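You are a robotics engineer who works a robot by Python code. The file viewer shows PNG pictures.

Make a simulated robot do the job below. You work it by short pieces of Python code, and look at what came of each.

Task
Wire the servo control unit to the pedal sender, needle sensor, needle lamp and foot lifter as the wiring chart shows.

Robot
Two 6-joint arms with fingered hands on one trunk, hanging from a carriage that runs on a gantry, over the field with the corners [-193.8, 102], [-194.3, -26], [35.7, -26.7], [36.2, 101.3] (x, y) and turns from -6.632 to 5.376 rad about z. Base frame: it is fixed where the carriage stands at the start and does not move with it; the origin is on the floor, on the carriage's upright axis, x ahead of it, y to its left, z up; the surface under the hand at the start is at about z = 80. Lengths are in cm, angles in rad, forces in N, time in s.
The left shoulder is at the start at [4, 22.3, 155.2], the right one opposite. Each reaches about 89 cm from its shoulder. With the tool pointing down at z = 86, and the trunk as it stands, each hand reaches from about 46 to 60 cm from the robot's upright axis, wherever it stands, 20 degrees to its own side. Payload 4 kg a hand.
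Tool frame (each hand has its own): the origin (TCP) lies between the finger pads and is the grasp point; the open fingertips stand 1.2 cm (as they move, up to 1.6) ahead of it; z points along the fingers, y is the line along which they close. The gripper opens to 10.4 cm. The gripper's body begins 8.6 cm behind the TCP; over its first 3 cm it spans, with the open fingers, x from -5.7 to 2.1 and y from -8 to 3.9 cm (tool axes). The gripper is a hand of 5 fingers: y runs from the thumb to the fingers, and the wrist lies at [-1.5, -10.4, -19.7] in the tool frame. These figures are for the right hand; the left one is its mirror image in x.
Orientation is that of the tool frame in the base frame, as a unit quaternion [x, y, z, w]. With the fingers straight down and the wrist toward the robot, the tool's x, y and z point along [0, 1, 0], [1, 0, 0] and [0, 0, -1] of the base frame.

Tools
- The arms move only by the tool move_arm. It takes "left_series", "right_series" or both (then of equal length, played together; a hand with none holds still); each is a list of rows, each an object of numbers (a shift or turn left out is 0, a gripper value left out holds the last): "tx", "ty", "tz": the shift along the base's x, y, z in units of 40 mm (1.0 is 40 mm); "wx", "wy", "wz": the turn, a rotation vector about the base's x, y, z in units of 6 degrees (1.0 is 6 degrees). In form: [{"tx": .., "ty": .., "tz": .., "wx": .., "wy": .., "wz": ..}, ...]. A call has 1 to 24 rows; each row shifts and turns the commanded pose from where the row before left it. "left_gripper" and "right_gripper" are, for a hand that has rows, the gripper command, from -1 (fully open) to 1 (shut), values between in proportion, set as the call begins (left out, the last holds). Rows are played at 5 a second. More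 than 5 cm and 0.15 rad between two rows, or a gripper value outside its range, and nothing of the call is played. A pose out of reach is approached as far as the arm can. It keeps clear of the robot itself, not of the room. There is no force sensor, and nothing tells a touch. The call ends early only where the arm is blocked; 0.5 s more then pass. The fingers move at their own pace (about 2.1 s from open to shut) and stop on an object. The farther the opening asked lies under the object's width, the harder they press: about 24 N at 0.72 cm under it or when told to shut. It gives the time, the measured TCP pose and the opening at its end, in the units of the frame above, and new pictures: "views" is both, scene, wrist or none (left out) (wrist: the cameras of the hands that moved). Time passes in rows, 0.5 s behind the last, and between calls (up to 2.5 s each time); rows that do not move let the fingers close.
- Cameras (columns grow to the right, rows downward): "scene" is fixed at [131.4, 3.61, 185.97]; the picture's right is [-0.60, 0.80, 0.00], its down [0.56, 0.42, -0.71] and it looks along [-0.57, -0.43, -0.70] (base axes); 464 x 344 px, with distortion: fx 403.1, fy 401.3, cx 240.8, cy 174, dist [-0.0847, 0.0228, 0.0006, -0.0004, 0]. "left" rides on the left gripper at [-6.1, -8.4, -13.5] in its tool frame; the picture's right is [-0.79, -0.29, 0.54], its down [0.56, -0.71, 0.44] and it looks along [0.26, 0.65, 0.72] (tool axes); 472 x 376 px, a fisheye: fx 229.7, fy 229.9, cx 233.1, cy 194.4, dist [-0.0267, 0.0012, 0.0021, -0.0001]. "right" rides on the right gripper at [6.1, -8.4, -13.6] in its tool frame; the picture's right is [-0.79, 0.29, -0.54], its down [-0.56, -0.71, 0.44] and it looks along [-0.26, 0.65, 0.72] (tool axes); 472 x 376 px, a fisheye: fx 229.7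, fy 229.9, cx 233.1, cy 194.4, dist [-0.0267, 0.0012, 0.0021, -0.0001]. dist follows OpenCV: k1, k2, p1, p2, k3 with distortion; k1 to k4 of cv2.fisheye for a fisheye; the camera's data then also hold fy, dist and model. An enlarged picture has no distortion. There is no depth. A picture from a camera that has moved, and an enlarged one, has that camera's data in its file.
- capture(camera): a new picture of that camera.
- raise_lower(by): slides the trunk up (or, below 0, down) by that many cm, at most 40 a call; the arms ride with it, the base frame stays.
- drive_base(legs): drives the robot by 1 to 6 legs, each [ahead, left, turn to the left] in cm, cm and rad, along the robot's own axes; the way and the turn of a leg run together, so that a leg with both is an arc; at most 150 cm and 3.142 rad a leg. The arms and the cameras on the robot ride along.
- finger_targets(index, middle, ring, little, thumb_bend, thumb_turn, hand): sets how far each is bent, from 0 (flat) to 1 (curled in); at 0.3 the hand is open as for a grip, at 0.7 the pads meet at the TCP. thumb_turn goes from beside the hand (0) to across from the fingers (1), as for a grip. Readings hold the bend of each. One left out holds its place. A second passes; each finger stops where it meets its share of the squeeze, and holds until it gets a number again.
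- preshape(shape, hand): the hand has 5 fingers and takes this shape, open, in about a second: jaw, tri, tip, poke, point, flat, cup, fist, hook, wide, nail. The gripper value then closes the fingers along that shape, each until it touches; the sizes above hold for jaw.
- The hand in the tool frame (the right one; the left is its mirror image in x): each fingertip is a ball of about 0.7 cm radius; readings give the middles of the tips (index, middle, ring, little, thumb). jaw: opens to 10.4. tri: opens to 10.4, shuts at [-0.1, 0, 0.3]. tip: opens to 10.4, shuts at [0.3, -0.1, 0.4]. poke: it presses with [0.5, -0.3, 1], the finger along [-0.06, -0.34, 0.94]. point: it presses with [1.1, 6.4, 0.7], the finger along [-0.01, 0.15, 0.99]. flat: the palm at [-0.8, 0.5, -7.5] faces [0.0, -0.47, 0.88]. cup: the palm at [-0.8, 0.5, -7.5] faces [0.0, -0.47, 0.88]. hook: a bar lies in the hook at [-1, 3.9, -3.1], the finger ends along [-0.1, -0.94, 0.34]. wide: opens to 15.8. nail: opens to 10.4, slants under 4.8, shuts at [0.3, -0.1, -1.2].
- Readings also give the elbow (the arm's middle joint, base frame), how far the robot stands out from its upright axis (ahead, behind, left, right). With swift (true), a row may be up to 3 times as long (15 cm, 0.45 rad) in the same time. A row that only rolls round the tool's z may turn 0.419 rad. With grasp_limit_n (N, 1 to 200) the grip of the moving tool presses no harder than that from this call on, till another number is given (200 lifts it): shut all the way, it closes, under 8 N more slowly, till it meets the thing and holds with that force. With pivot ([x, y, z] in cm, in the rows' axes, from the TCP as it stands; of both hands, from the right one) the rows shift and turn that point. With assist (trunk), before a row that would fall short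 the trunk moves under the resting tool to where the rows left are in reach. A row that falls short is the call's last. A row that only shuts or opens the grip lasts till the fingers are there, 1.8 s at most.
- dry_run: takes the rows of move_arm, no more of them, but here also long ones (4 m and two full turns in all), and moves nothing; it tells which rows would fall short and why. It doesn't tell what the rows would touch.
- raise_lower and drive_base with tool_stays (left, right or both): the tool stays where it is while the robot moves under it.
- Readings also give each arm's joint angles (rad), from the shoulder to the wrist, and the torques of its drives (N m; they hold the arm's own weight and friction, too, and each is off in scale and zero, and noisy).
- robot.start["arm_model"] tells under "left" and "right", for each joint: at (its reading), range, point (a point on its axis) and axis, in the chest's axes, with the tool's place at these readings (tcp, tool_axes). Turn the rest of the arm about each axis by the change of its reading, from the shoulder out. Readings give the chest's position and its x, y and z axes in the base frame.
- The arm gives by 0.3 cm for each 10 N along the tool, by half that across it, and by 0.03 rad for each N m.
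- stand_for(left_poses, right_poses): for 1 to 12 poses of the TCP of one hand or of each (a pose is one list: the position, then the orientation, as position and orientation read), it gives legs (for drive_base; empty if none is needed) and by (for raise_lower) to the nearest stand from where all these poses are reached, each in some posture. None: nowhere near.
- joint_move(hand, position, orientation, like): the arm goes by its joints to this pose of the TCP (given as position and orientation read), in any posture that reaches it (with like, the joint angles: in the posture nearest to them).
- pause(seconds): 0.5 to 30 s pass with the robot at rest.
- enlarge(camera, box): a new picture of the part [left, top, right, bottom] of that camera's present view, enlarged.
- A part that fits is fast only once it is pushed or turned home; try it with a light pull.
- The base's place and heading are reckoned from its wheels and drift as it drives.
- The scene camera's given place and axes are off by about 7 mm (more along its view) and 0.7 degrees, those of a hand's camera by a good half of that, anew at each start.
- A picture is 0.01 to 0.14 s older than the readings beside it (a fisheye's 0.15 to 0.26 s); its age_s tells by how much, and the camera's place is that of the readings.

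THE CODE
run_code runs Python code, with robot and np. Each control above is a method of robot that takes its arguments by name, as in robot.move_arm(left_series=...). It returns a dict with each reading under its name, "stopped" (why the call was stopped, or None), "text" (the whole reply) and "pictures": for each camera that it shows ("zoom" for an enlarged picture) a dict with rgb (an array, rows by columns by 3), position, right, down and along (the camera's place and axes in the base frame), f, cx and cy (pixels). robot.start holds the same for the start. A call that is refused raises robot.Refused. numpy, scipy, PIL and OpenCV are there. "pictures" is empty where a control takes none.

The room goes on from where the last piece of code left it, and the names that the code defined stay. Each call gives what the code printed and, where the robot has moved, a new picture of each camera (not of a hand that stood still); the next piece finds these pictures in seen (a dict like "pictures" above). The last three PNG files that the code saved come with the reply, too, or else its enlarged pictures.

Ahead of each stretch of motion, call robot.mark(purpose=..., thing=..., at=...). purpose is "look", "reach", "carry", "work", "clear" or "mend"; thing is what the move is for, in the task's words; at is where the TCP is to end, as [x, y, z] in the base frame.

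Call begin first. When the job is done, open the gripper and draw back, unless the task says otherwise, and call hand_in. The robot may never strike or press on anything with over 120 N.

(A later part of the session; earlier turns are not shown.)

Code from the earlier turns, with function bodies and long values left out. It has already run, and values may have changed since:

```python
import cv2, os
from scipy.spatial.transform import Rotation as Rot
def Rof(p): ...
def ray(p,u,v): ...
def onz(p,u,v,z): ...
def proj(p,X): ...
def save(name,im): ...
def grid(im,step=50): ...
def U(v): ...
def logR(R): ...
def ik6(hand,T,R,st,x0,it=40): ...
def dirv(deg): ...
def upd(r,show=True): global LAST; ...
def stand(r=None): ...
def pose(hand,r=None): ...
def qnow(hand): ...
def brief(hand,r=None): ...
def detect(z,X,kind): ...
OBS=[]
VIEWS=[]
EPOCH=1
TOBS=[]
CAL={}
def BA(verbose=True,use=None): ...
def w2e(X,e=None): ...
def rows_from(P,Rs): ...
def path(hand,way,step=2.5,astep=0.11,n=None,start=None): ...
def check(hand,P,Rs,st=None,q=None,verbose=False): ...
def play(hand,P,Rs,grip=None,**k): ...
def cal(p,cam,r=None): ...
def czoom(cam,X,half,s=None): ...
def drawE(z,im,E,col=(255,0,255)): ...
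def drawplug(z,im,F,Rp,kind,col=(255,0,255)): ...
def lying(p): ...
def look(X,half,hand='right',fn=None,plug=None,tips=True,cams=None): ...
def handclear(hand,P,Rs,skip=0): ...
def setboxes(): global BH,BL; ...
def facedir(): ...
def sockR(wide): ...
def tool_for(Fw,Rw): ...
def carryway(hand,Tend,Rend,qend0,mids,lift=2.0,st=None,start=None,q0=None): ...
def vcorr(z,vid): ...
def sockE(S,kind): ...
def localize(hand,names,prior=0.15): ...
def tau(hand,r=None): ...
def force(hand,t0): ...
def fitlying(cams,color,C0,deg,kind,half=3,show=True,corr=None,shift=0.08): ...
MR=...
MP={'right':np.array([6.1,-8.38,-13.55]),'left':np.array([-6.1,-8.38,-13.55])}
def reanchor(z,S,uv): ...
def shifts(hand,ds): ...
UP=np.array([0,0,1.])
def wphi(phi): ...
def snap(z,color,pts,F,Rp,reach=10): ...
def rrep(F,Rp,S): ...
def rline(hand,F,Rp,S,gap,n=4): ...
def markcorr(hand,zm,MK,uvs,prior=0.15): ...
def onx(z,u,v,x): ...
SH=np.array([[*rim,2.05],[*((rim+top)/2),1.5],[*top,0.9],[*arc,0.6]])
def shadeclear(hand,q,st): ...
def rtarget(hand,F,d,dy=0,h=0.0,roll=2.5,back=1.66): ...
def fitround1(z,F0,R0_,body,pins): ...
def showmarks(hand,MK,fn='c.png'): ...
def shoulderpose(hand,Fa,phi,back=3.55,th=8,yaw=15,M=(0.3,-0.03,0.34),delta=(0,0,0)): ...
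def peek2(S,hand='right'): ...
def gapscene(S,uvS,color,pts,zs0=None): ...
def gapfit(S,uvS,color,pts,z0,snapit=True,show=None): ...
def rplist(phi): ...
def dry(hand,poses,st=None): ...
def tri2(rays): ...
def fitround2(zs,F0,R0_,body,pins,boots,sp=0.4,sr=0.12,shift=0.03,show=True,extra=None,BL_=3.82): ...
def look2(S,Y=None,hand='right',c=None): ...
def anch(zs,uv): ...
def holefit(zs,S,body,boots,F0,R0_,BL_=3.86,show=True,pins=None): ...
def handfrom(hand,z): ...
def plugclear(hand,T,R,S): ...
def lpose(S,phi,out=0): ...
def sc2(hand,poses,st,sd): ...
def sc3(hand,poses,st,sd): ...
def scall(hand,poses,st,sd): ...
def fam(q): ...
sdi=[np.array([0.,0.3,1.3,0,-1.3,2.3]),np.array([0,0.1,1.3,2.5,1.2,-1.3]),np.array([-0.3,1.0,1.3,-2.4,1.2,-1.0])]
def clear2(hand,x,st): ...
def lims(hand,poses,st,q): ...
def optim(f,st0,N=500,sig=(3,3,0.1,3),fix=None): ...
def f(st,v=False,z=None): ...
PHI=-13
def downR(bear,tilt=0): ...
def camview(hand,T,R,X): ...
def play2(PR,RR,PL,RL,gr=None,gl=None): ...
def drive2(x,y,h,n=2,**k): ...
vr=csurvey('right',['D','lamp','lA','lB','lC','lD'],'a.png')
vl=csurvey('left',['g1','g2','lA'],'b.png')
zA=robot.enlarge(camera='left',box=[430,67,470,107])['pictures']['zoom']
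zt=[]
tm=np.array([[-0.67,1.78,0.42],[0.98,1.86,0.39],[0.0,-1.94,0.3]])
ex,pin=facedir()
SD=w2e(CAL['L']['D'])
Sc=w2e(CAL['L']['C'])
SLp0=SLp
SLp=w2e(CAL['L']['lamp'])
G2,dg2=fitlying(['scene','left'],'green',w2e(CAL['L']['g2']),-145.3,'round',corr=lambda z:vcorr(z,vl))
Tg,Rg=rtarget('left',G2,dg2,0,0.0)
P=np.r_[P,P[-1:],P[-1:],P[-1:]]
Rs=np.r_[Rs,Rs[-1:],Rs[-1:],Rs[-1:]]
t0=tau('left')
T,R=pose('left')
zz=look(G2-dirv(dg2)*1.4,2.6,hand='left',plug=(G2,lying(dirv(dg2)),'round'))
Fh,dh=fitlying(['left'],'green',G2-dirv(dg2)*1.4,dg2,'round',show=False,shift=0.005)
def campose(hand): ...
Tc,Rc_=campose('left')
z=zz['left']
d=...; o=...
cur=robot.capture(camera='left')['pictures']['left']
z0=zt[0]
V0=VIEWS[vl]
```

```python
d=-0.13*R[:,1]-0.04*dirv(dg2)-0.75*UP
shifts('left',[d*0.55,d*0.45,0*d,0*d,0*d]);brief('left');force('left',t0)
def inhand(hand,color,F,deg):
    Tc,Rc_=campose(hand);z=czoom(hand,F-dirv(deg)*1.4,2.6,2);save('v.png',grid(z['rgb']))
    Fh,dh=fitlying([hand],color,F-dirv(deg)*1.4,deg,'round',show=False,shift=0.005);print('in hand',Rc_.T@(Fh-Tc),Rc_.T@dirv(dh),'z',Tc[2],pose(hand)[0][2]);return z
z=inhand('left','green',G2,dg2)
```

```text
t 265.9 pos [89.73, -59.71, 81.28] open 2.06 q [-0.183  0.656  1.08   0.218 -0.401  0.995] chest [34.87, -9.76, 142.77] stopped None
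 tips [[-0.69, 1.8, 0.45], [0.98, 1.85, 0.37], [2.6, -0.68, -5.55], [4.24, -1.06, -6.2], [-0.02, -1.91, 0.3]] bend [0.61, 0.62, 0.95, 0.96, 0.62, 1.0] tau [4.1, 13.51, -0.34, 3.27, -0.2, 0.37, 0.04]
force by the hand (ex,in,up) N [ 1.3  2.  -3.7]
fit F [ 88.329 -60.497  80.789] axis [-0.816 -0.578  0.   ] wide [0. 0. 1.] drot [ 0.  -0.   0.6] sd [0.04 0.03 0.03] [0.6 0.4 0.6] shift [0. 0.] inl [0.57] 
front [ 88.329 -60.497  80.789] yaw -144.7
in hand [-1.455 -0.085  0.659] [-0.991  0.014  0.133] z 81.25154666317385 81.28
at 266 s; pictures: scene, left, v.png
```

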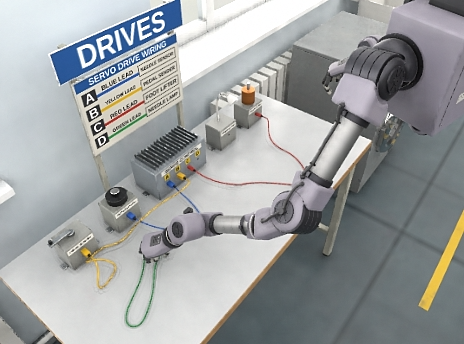

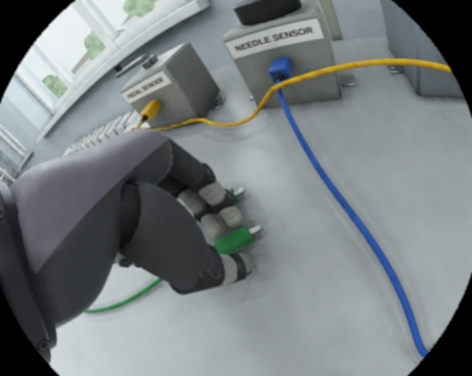

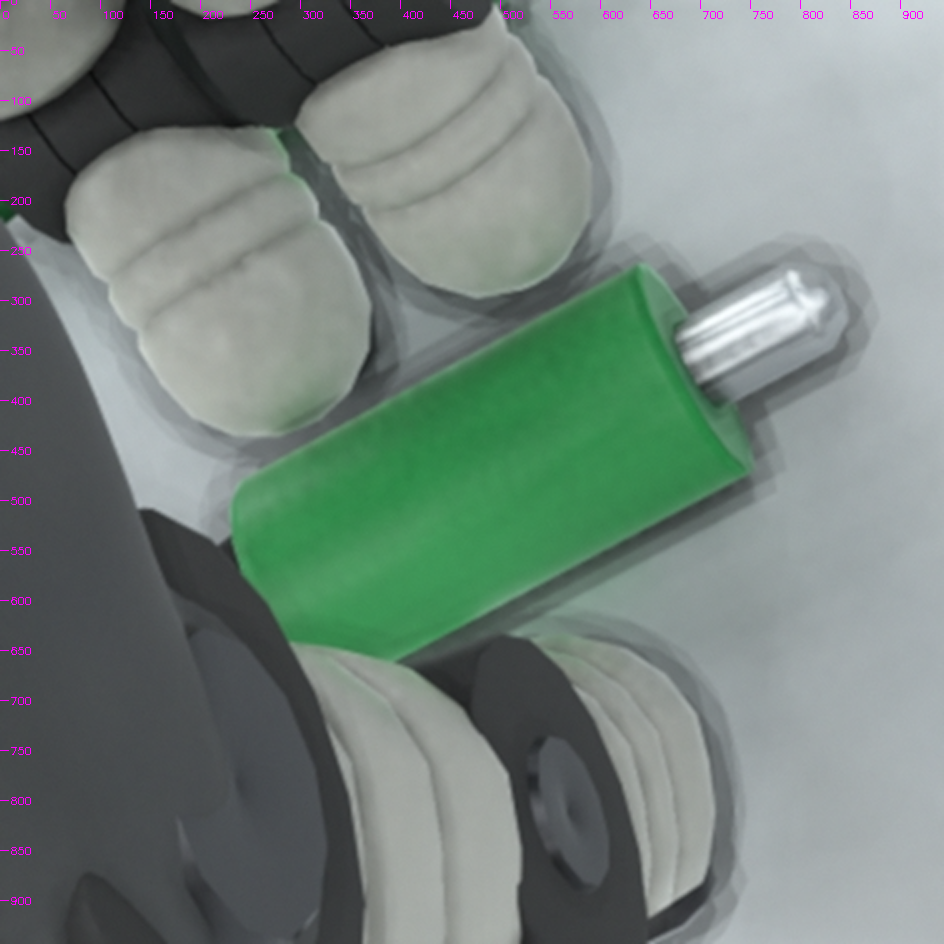

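```python
shifts('left',[-0.16*dirv(dg2)-0.07*UP])
upd(robot.move_arm(left_series=[{}],left_gripper=1.0,grasp_limit_n=8))
upd(robot.pause(seconds=0.5))
brief('left');force('left',t0)
z=czoom('left',G2-dirv(dg2)*1.4,2.6,2);save('a.png',grid(z['rgb']))
robot.mark(purpose='carry',thing='first green plug to socket D',at=lpose(SD,PHI)[0].round(1).tolist())
shifts('left',[(0,0,0.6),(0,0,0.8),(0,0,0.8)])
brief('left');T,R=pose('left')
z=czoom('left',T,2.6,2);save('b.png',grid(z['rgb']))
```

```text
t 267.6 pos [89.67, -59.74, 81.22] open 0.52 q [-0.18   0.656  1.073  0.223 -0.396  0.99 ] chest [34.86, -9.77, 142.76] stopped None
 tips [[-0.56, 0.82, 0.46], [1.01, 0.93, 0.42], [2.63, -0.69, -5.68], [4.14, -1.04, -6.32], [0.03, -1.43, 0.32]] bend [0.68, 0.68, 0.96, 0.97, 0.66, 1.0] tau [3.12, 11.79, -0.08, 1.97, -0.08, 0.02, -0.08]
force by the hand (ex,in,up) N [  2.6   4.2 -10.4]
t 268.7 pos [89.86, -59.56, 83.24] open 0.59 q [-0.244  0.702  1.173  0.225 -0.438  1.058] chest [34.83, -9.76, 142.76] stopped None
 tips [[-0.56, 0.82, 0.46], [1.01, 0.93, 0.42], [2.67, -0.58, -6.56], [4.17, -0.91, -6.94], [0.03, -1.43, 0.32]] bend [0.68, 0.68, 1.0, 1.0, 0.66, 1.0] tau [3.69, 15.26, -0.21, 4.21, -0.45, 0.69, 0.14]
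at 269 s; pictures: scene, left, a.png, b.png
```

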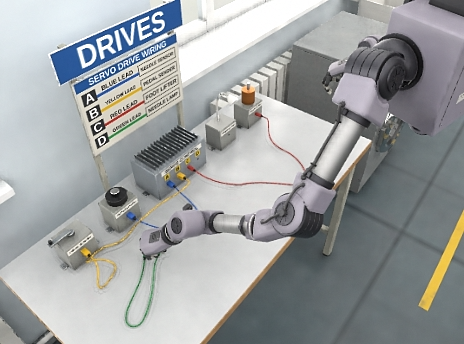

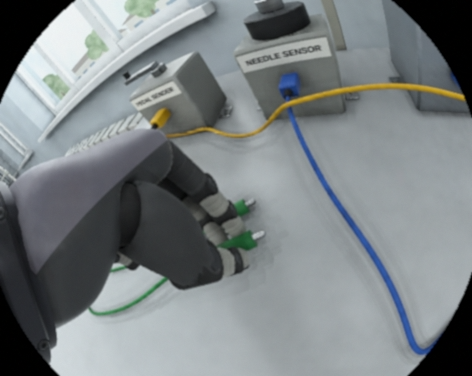

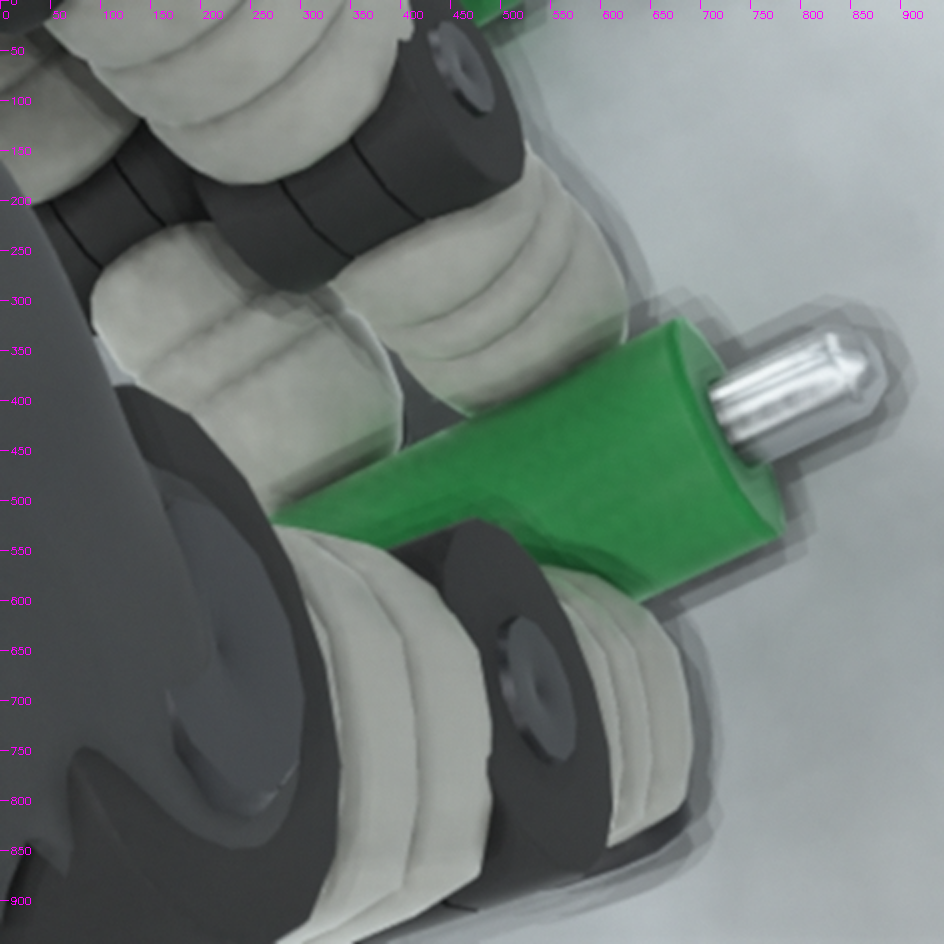

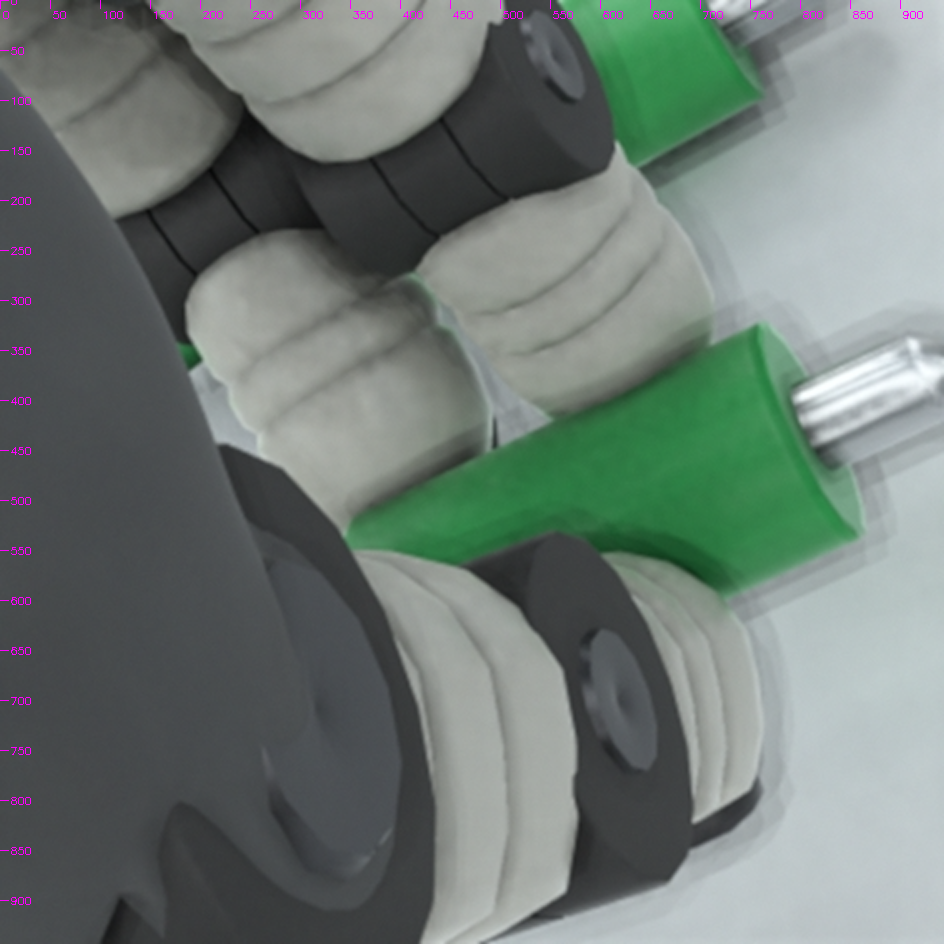

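```python
HF=np.array([-1.5,-0.2,0.7]);a_=U([-0.988,0.02,0.15]);z_=U(np.array([0,0,-1.])-a_*(-a_[2]));HR=np.c_[a_,np.cross(z_,a_),z_]
Te,Re=tool_for(SD-(0.92+3.4)*pin,sockR(-wphi(PHI)));print(Te,np.degrees(logR(Re@lpose(SD,PHI)[1].T)))
way=carryway('left',Te,Re,sdi[0],[(0.4,(74,-58.5,88.8)),(0.85,(56.0,-63.5,89.0))],lift=1.4)
P,Rs=path('left',way,step=3.2,astep=0.125);check('left',P,Rs)
q=qnow('left')
for T_,R_,h in zip(P,Rs,handclear('left',P,Rs)):
    q,s=ik6('left',T_,R_,stand(),q);print(T_.round(1),q.round(2),round(s,1),h[:2],shadeclear('left',q,stand())[0],plugclear('left',T_,R_,Sc)[0])
r=robot.dry_run(left_series=rows_from(P,Rs));print(r['text'][:300])
```

```text
[ 53.117 -69.884  85.839] [ 0.101 -0.178 -1.2  ]
rows 17 margin 0.35 sv 4.5 clear 3.9 shade max dq 0.14 end q [ 0.405 -0.047  0.999 -0.495 -1.4    1.959]
[ 89.9 -59.6  83.2] [-0.24  0.71  1.17  0.23 -0.44  1.05] 4.5 (5.1, 'table') 46.3 32.58
[ 89.8 -59.6  84.8] [-0.29  0.74  1.24  0.23 -0.48  1.11] 4.8 (6.6, 'table') 46.1 32.5
[ 89.2 -59.5  85.7] [-0.31  0.76  1.3   0.21 -0.55  1.2 ] 5.5 (7.5, 'table') 45.3 32.01
[ 87.6 -59.3  86.6] [-0.33  0.76  1.39  0.18 -0.65  1.3 ] 6.4 (8.3, 'table') 43.6 30.6
[ 85.  -59.1  87.4] [-0.34  0.74  1.49  0.14 -0.77  1.4 ] 7.5 (9.0, 'table') 41.1 28.3
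[ 81.6 -58.9  88.1] [-0.33  0.69  1.58  0.1  -0.91  1.46] 8.7 (9.5, 'table') 38.0 25.36
[ 77.8 -58.6  88.6] [-0.3   0.6   1.66  0.04 -1.06  1.5 ] 9.7 (9.9, 'table') 34.6 22.2
[ 74.4 -58.5  88.8] [-0.25  0.51  1.7  -0.02 -1.18  1.53] 9.7 (10.0, 'table') 31.6 19.35
[ 71.2 -58.6  88.9] [-0.2   0.4   1.71 -0.09 -1.28  1.55] 9.8 (10.0, 'table') 28.6 16.75
[ 67.8 -59.1  88.9] [-0.13  0.29  1.7  -0.19 -1.35  1.56] 10.0 (10.0, 'table') 25.3 13.9
[ 64.4 -59.9  88.9] [-0.06  0.19  1.67 -0.28 -1.42  1.58] 10.2 (10.0, 'table') 22.0 11.1
[ 61.2 -60.8  89. ] [ 0.01  0.1   1.61 -0.36 -1.46  1.62] 10.5 (10.0, 'table') 18.8 8.67
[ 58.6 -61.9  89. ] [ 0.07  0.03  1.55 -0.42 -1.49  1.67] 10.7 (9.9, 'table') 16.0 6.81
[ 56.6 -63.1  89. ] [ 0.13 -0.01  1.48 -0.45 -1.52  1.72] 11.0 (9.9, 'table') 13.9 5.57
[ 55.2 -64.4  88.8] [ 0.19 -0.04  1.41 -0.47 -1.52  1.78] 11.1 (9.6, 'ctl') 11.9 4.53
[ 54.2 -66.2  87.9] [ 0.26 -0.05  1.28 -0.49 -1.49  1.84] 10.9 (7.9, 'ctl') 9.6 3.04
[ 53.5 -68.2  86.8] [ 0.33 -0.05  1.14 -0.49 -1.45  1.9 ] 10.2 (6.1, 'ctl') 7.3 1.59
[ 53.1 -69.9  85.8] [ 0.4  -0.05  1.   -0.49 -1.4   1.96] 9.1 (4.4, 'ctl') 5.5 0.85
every row is in reach
left fingertips at the last pose, as now bent (base frame): [[53.9, -70.5, 85.2], [53.9, -68.9, 85.0], [54.1, -66.2, 91.7], [53.8, -64.6, 92.1], [51.6, -69.8, 85.8]]
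at 269 s; pictures: scene
```

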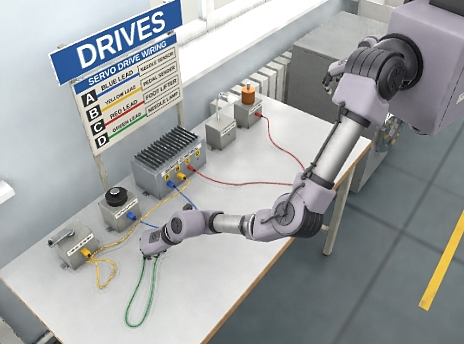

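```python
P=np.r_[P,P[-1:],P[-1:]];Rs=np.r_[Rs,Rs[-1:],Rs[-1:]]
play('left',P,Rs);brief('left');t0=tau('left')
T,R=pose('left');print(T-Te,np.degrees(logR(R@Re.T)))
corrL,xx=localize('left',['lA','lB','lC','lD'])
Fp=T+R@HF
zs=[czoom('scene',Fp+0.3*pin,3.2,2),czoom('left',Fp+1.6*pin,3.6,2),czoom('right',Fp+0.3*pin,3.2,2)]
zs[1]=corrL(zs[1])
for z,fn in zip(zs,'abc'):
    im=z['rgb'].copy();drawplug(z,im,Fp,R@HR,'round');drawE(z,im,sockE(SD,'round'),(0,255,0));save(fn+'.png',grid(im));print(proj(z,SD))
```

```text
t 272.8 pos [53.22, -69.74, 85.68] open 0.6 q [ 0.405 -0.049  0.993 -0.492 -1.395  1.963] chest [34.85, -9.74, 142.77] stopped None
 tips [[-0.61, 0.78, 0.47], [1.01, 0.93, 0.42], [2.67, -0.39, -6.59], [4.27, -0.82, -7.06], [0.02, -1.44, 0.37]] bend [0.68, 0.69, 1.0, 1.0, 0.66, 1.0] tau [15.66, 1.19, -0.13, 7.15, -1.08, 0.1, 0.04]
[ 0.103  0.144 -0.159] [0.1   0.272 0.059]
localize [0.07 0.02 0.02] [-0.    0.    0.01] {'lD': 0.0}
[[223.809 198.021]]
[[770.989 286.039]]
[[806.621 559.38 ]]
at 273 s; pictures: scene, left, a.png, b.png, c.png
```

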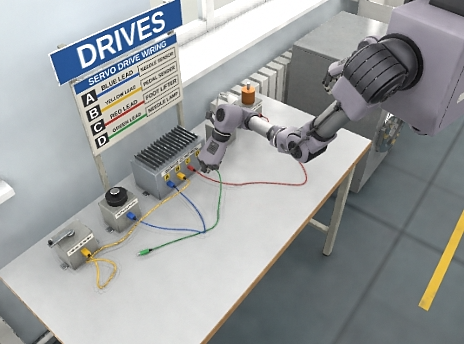

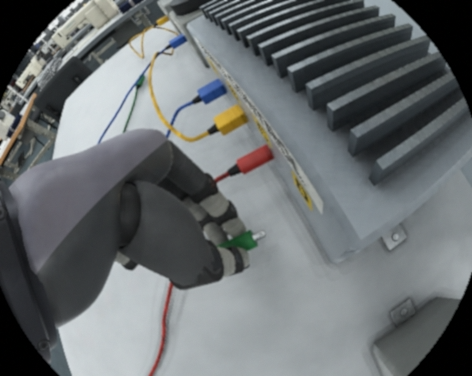

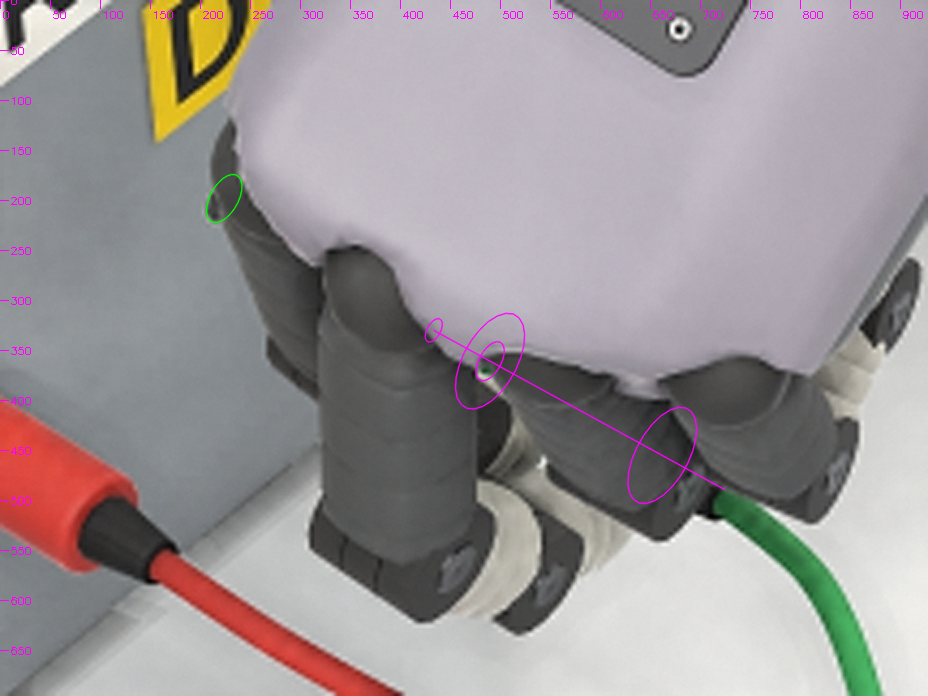

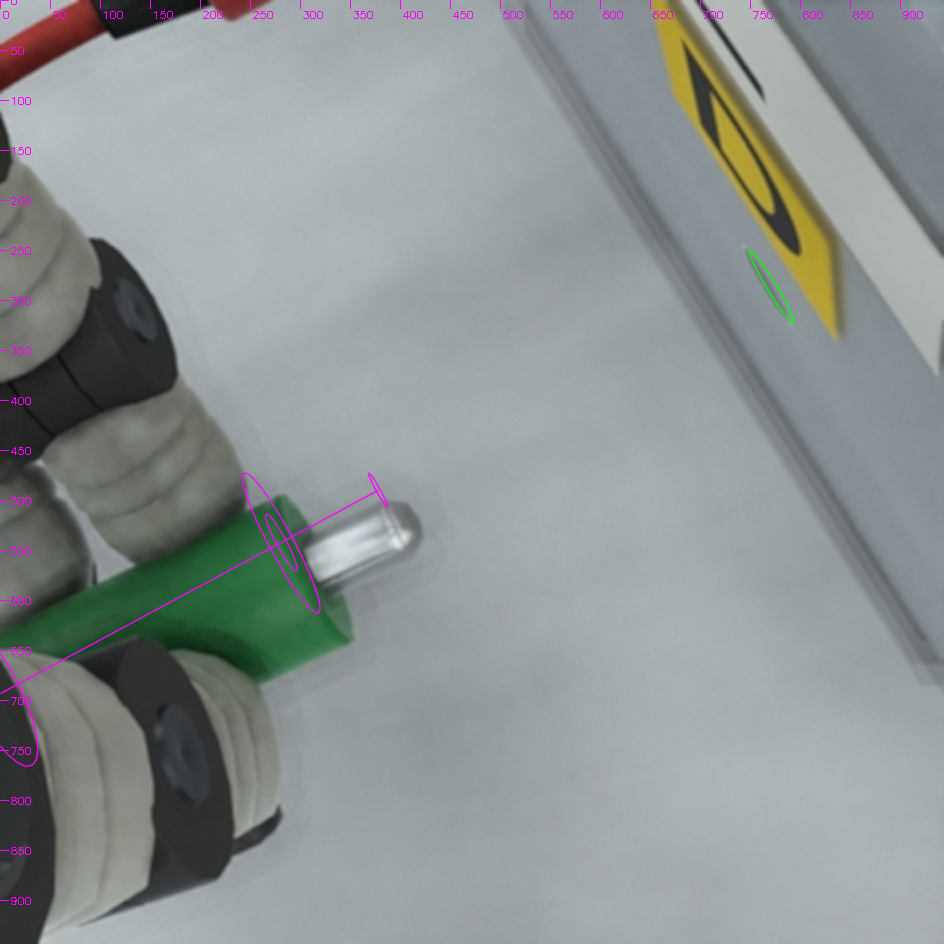

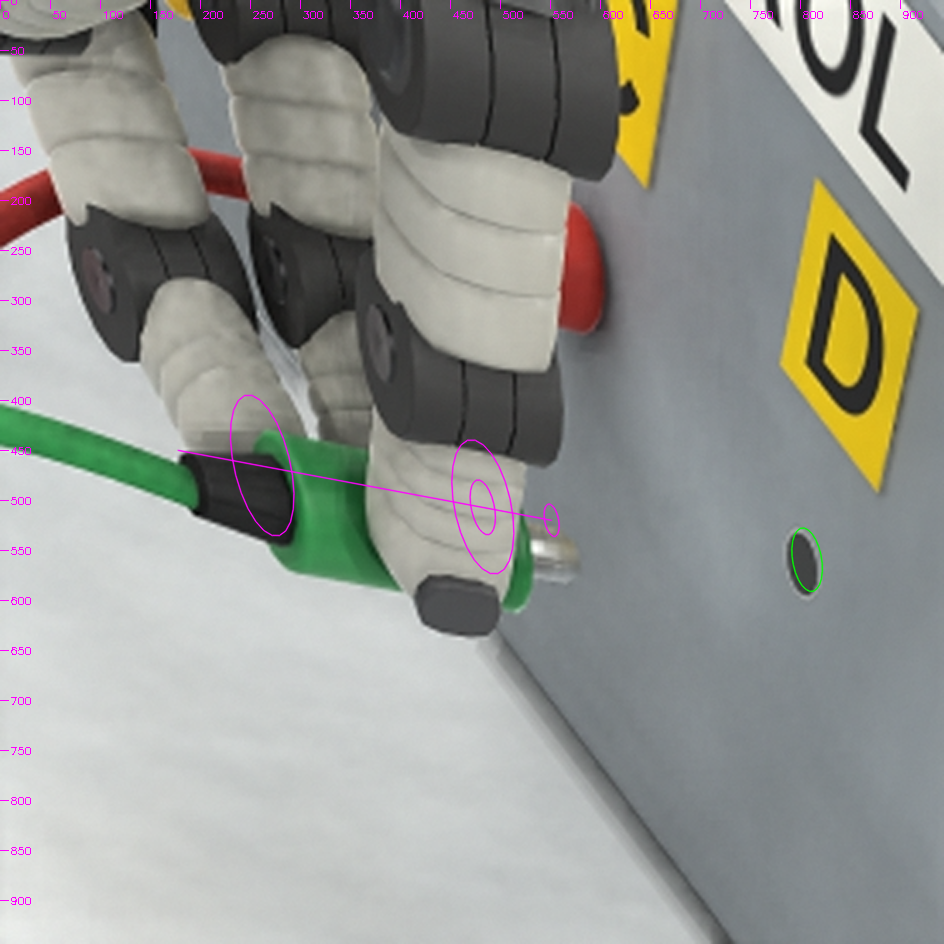

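```python
b=detect(zs[2],SD,'dark');print(b[1]);zr=reanchor(zs[2],SD,b[1]);zl=reanchor(zs[1],SD,(768,285));posR=zr['position']
Rp=R@HR;Fp2=Fp+np.array([-0.25,-0.15,-0.2])
br=snap(zr,'green',[(278,433),(320,440),(355,447),(305,574),(340,581),(370,587),(531,570),(528,595),(527,535)],Fp2,Rp,reach=7)
bl=snap(zl,'green',[(12,627),(110,580),(258,506),(272,677),(310,660),(340,645)],Fp2,Rp,reach=8)+[(283,494),(353,638)]
F,Rp=fitround2([zr,zl],Fp2,Rp,[br,bl],[[(545,532),(565,537),(580,562),(545,580),(568,583)],[(320,537),(380,505),(422,528),(412,507),(418,548),(345,588),(400,562)]],[(188,482),None],extra=sockE(SD,'round'),BL_=3.85)
rrep(F,Rp,SD);Tt,Rt=handfrom('left',zl);print('true-read',Tt-T,'in hand',Rt.T@(F-Tt),Rt.T@Rp[:,0])
```

```text
[801.741 563.817]
F [ 52.577 -71.52   85.106] axis [-0.052 -0.999  0.003] sd [0.03 0.02 0.04] [0.3 0.4] res [ 0  0  1  0  0  0  0  0  1 -1  0 -1 -1  0  0  0  0  0  0  0  0  0  2  1 -3 -2 -1 -1  0 -1 -1] boot 3.85 shift [ 0.01 -0.   -0.01  0.  ]
tip-socket (ex,in,up) [-0.25 -3.35 -0.33] axis deg (ex,up) [-2.8  0.2]
true-read [0.057 0.004 0.02 ] in hand [-1.666 -0.508  0.994] [-0.987 -0.03   0.156]
at 273 s; pictures: f0.png, f1.png
```

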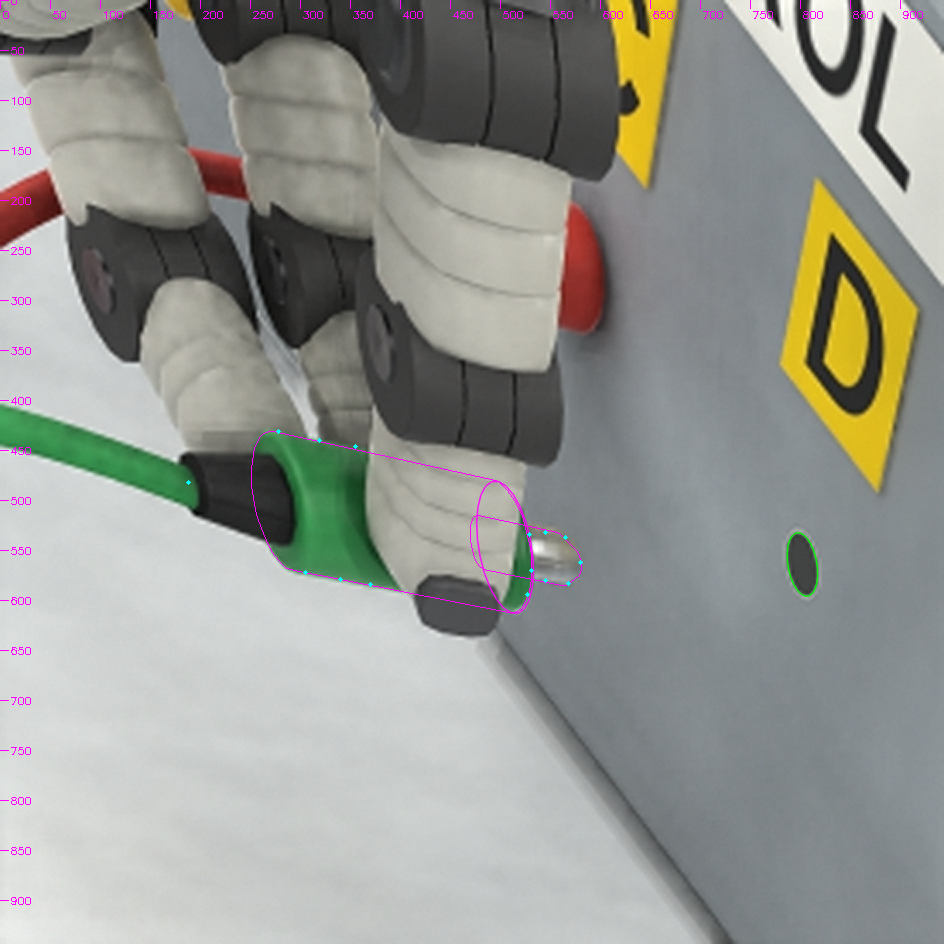

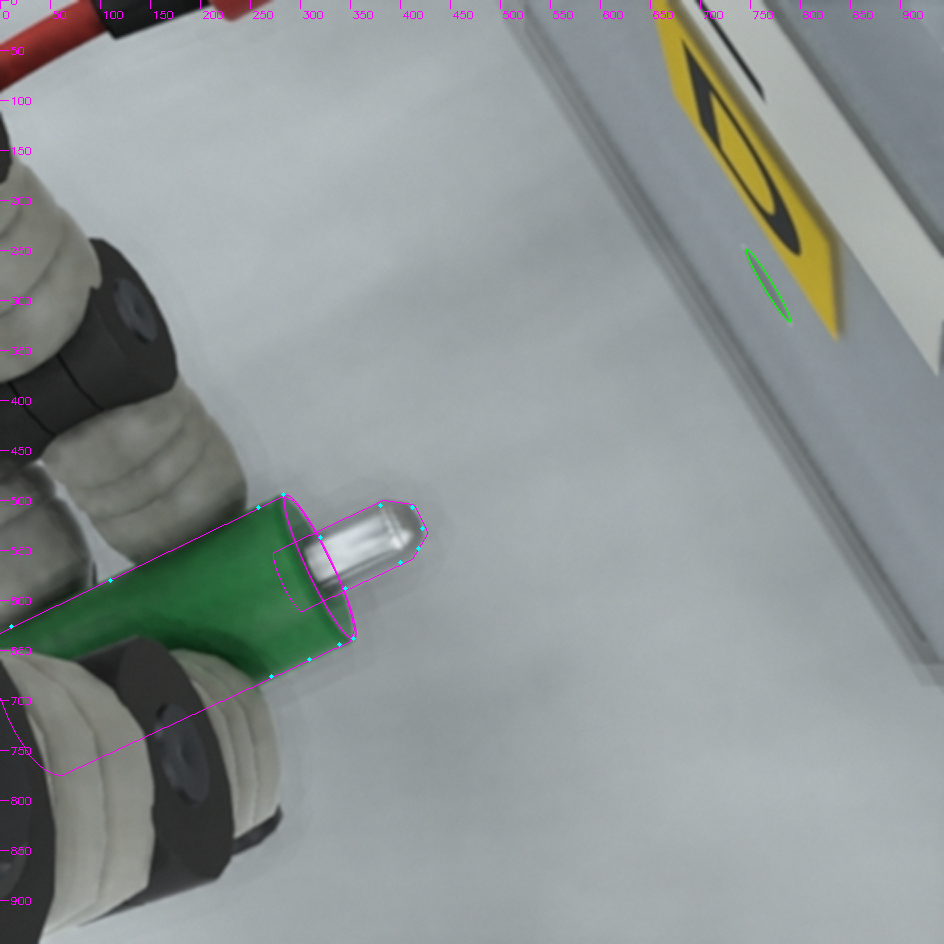

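```python
cl=corrL(cal(robot.capture(camera='left')['pictures']['left'],'left'));cl['position']=zl['position']
MK=[onz(cl,397,236,80.6),onz(cl,405,311,80.6),onz(cl,209,133,85.4),onz(cl,229,173,85.4)];print(MK)
def marks(hand,MK,fix,half=0.9,fn='c.png'):
    zm=[fix(czoom(hand,m,half)) for m in MK];ims=[]
    for z,m in zip(zm,MK):
        im=z['rgb'].copy();u=proj(z,m)[0];print(u.round(1));cv2.drawMarker(im,(int(u[0]),int(u[1])),(255,0,0),0,10,1);ims.append(grid(im))
    save(fn,np.vstack([np.hstack(ims[i:i+2]) for i in range(0,len(ims),2)]));return zm
def fx(z):
    z=corrL(z);z['position']=zl['position'];return z
zm=marks('left',MK,fx)
```

```text
[array([ 47.08 , -82.412,  80.6  ]), array([ 40.648, -79.889,  80.6  ]), array([ 63.277, -72.02 ,  85.4  ]), array([ 58.252, -72.004,  85.4  ])]
[234.7 236.7]
[220.  228.3]
[240.8 241.7]
[236.  240.7]
at 273 s; pictures: c.png
```

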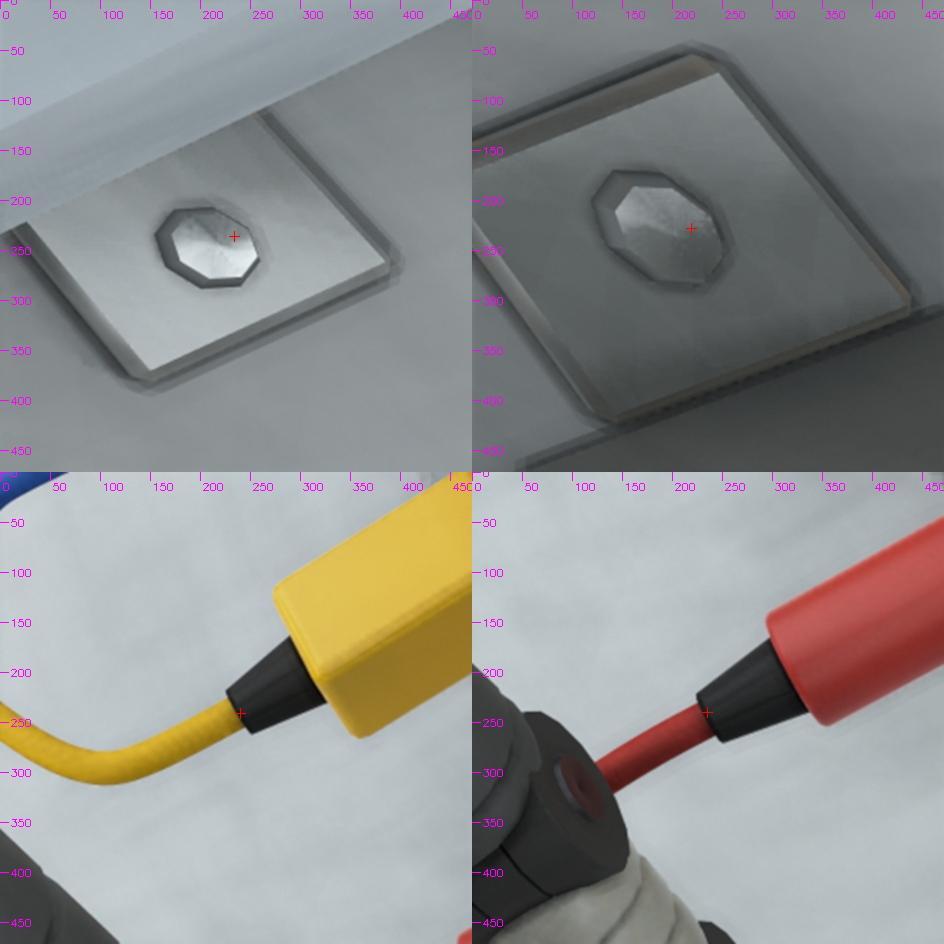

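```python
MK=[onz(zm[0],150,371,80.45),onz(zm[1],246,73,80.45),onz(zm[2],238.5,240.5,85.39),onz(zm[3],237,246,85.38)]
F,Rp=rline('left',F,Rp,SD,0.35,n=5);upd(robot.pause(seconds=0.5));brief('left');t0=tau('left')
def look3(S):
    zs=[czoom('right',S-2.0*pin,2.8,2),czoom('left',S-2.0*pin,2.8,2)]
    for z,fn in zip(zs,'ab'):
        im=z['rgb'].copy();drawE(z,im,sockE(S,'round'),(0,255,0));save(fn+'.png',grid(im));print(proj(z,S))
    return zs
zs=look3(SD);zm=marks('left',MK,lambda z:z)
```

```text
t 274.7 pos [53.16, -72.76, 86.09] open 0.6 q [ 0.532 -0.035  0.803 -0.485 -1.365  2.033] chest [34.85, -9.76, 142.77] stopped None
 tips [[-0.61, 0.78, 0.47], [1.01, 0.93, 0.42], [2.67, -0.39, -6.59], [4.27, -0.82, -7.06], [0.02, -1.44, 0.37]] bend [0.68, 0.69, 1.0, 1.0, 0.66, 1.0] tau [17.54, 1.18, 0.02, 6.74, -0.92, -0.03, 0.06]
[[625.641 524.377]]
[[751.369 313.317]]
[227.5 227.7]
[223.5 220.8]
[238.1 237.6]
[233.  235.8]
at 275 s; pictures: scene, left, a.png, b.png, c.png
```

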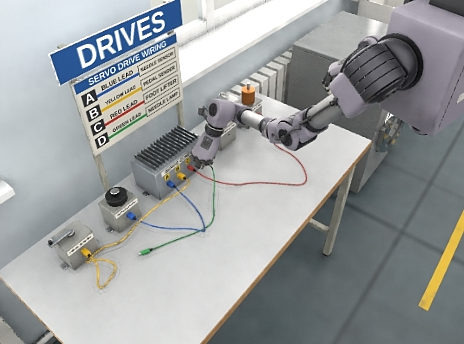

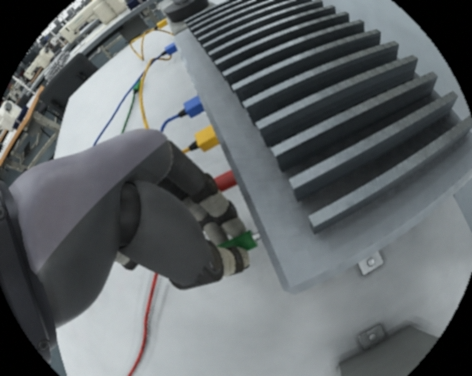

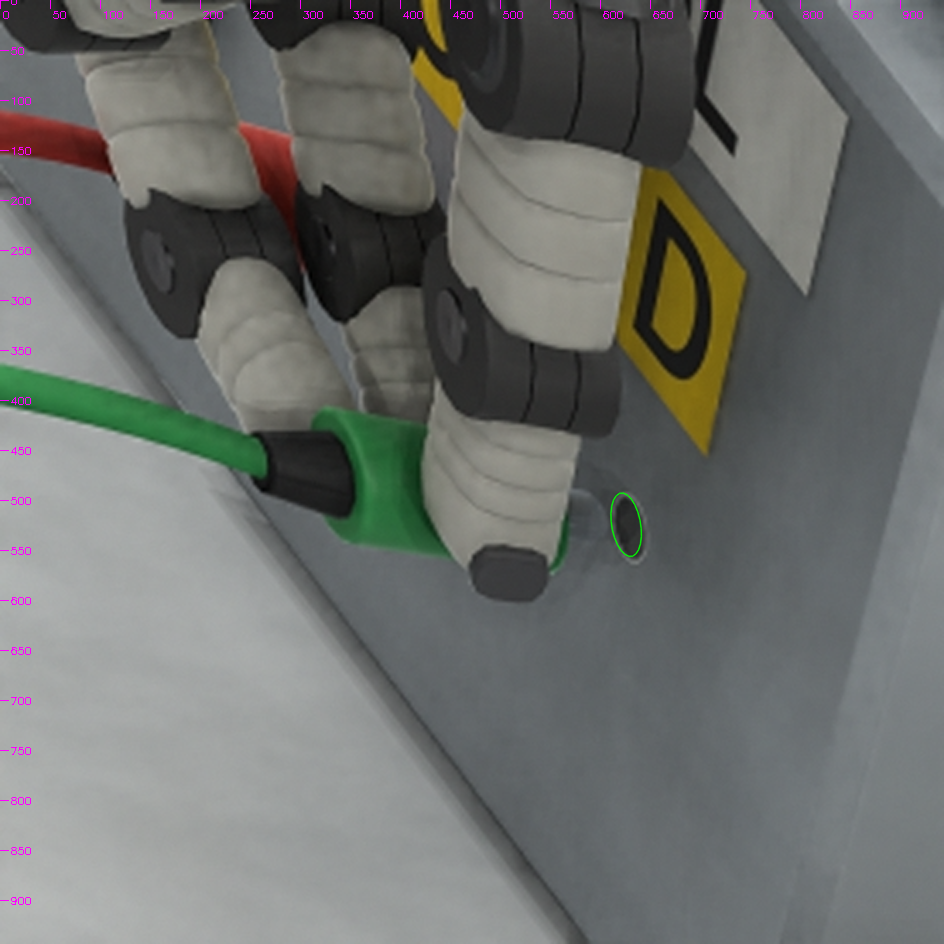

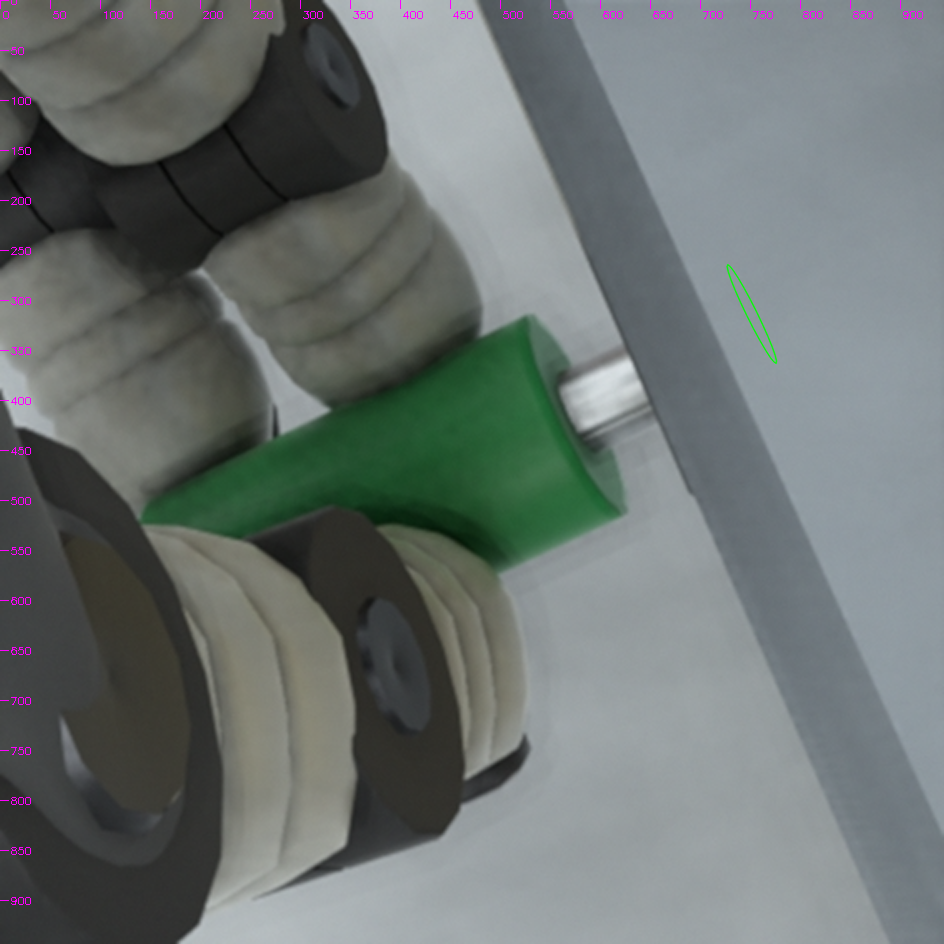

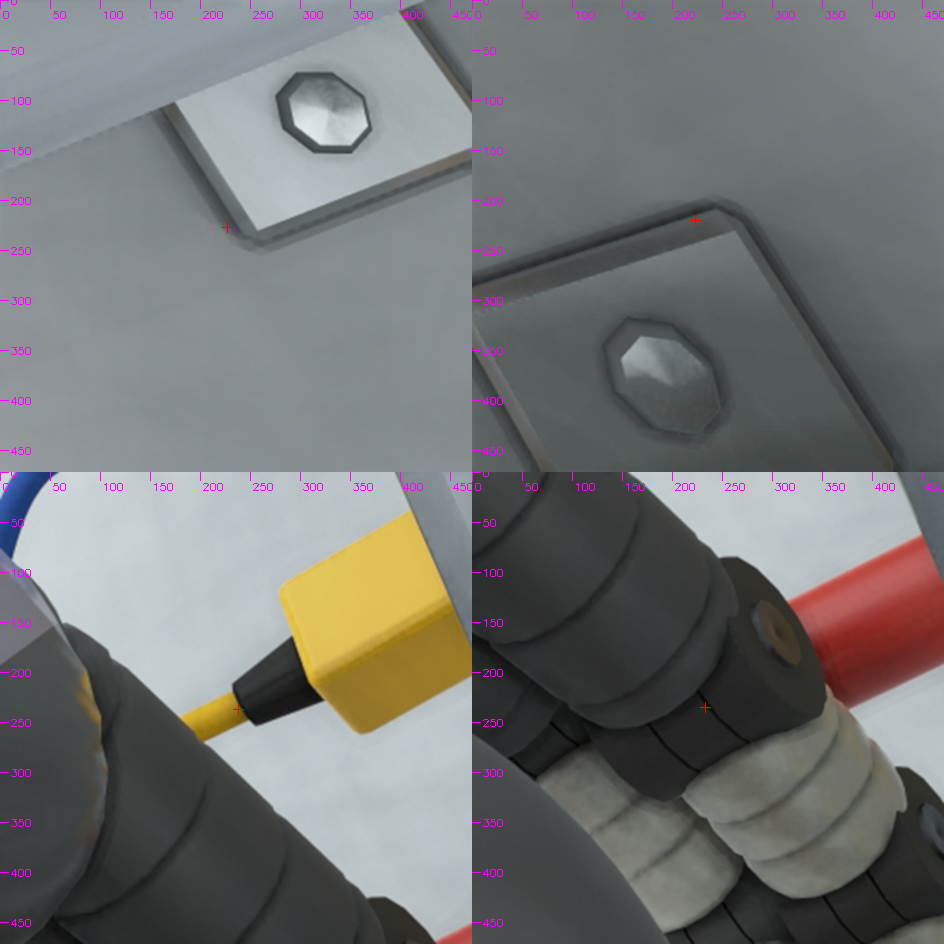

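```python
cm=markcorr('left',zm[:3],MK[:3],[(257,231),(263,231),(243.5,233)]);zl=cm(zs[1]);zr=reanchor(zs[0],SD,(629,527))
br=snap(zr,'green',[(335,409),(380,416),(415,422),(365,543),(400,548),(435,553),(568,535),(563,560)],F,Rp,reach=6)
bl=snap(zl,'green',[(160,502),(250,458),(310,427),(495,333),(525,562),(570,540),(610,521)],F,Rp,reach=8)+[(530,315),(627,513)]
F,Rp=fitround2([zr,zl],F,Rp,[br,bl],[[],[(590,361),(615,350),(610,434),(645,417)]],[(258,461.5),None],extra=sockE(SD,'round'),BL_=3.85,sp=0.2,sr=0.03,shift=0.02)
rrep(F,Rp,SD)
```

```text
marks [ 0.11  0.16 -0.13] [ 0.05  0.01 -0.13] [0.008 0.007 0.005]
F [ 52.729 -74.432  85.494] axis [ 0.002 -1.     0.014] sd [0.03 0.03 0.04] [0.7 0.5] res [ 0  1  0  0  0  0  0  0  0  0  1  0 -1  1  0  0  0  2  2 -2 -2 -6 -6] boot 3.85 shift [-0.  0. -0.  0.]
tip-socket (ex,in,up) [-0.04 -0.43  0.07] axis deg (ex,up) [0.3 0.8]
at 275 s; pictures: f0.png, f1.png
```

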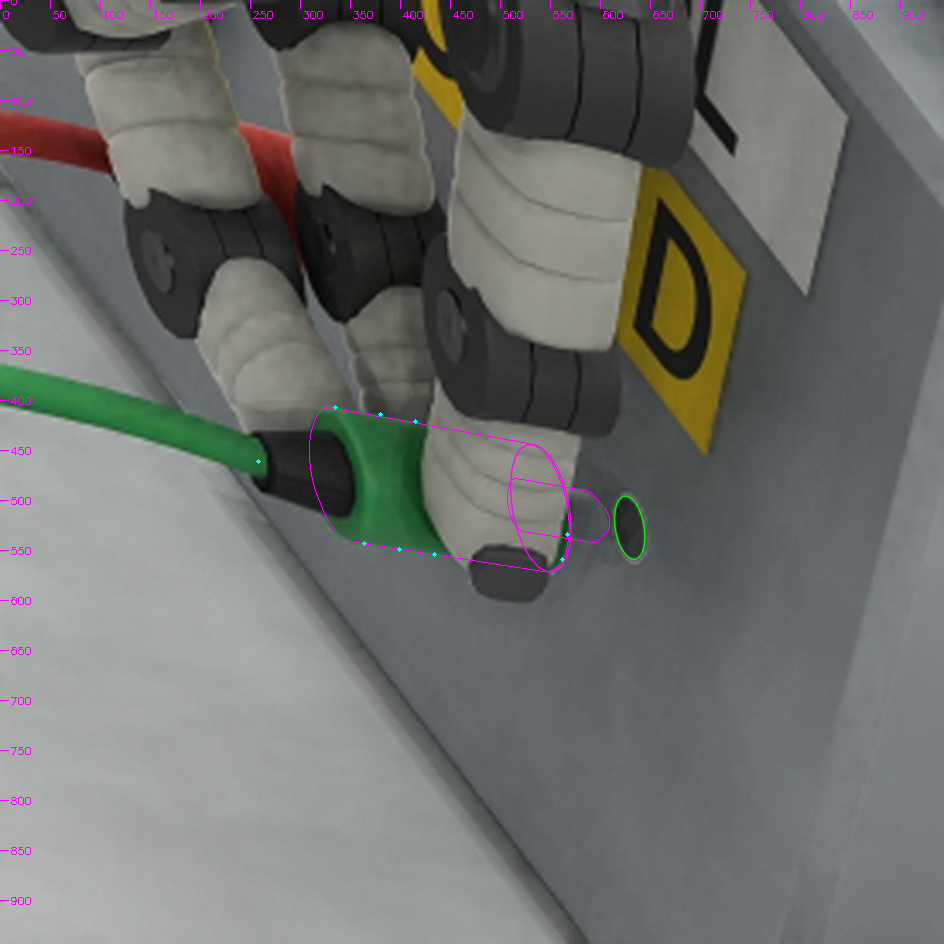

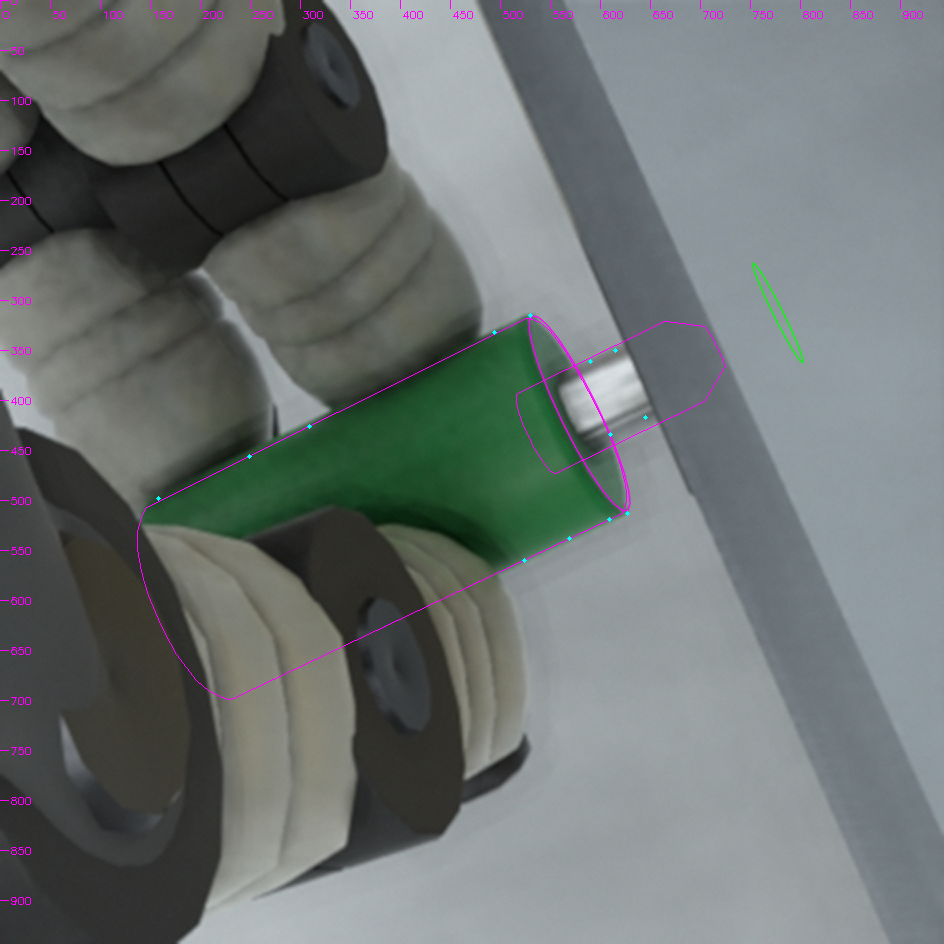

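```python
robot.mark(purpose='work',thing='first green plug into socket D',at=(pose('left')[0]+1.35*pin).round(1).tolist())
shifts('left',[0.35*pin-0.05*UP+0.04*ex,0.3*pin,0.28*pin+0.11*UP,0*pin,0*pin])
brief('left');force('left',t0)
zs=look3(SD);zm=marks('left',MK[:3]+MK[2:3],lambda z:z)
```

```text
t 276.1 pos [53.24, -73.64, 86.2] open 0.0 q [ 0.571 -0.03   0.737 -0.483 -1.34   2.042] chest [34.85, -9.76, 142.77] stopped None
 tips [[-0.55, 0.51, 0.56], [1.01, 0.29, 0.41], [2.64, -0.67, -5.48], [4.19, -0.97, -6.21], [0.01, -0.71, 0.26]] bend [0.7, 0.71, 0.95, 0.96, 0.7, 1.0] tau [18.22, 0.75, -0.3, 6.55, -0.94, -0.07, 0.08]
force by the hand (ex,in,up) N [-0.6 -0.   0.6]
[[625.318 524.466]]
[[751.368 307.376]]
[230.  228.1]
[225.5 226.7]
[237.8 233.5]
[237.8 233.5]
at 276 s; pictures: scene, left, a.png, b.png, c.png
```

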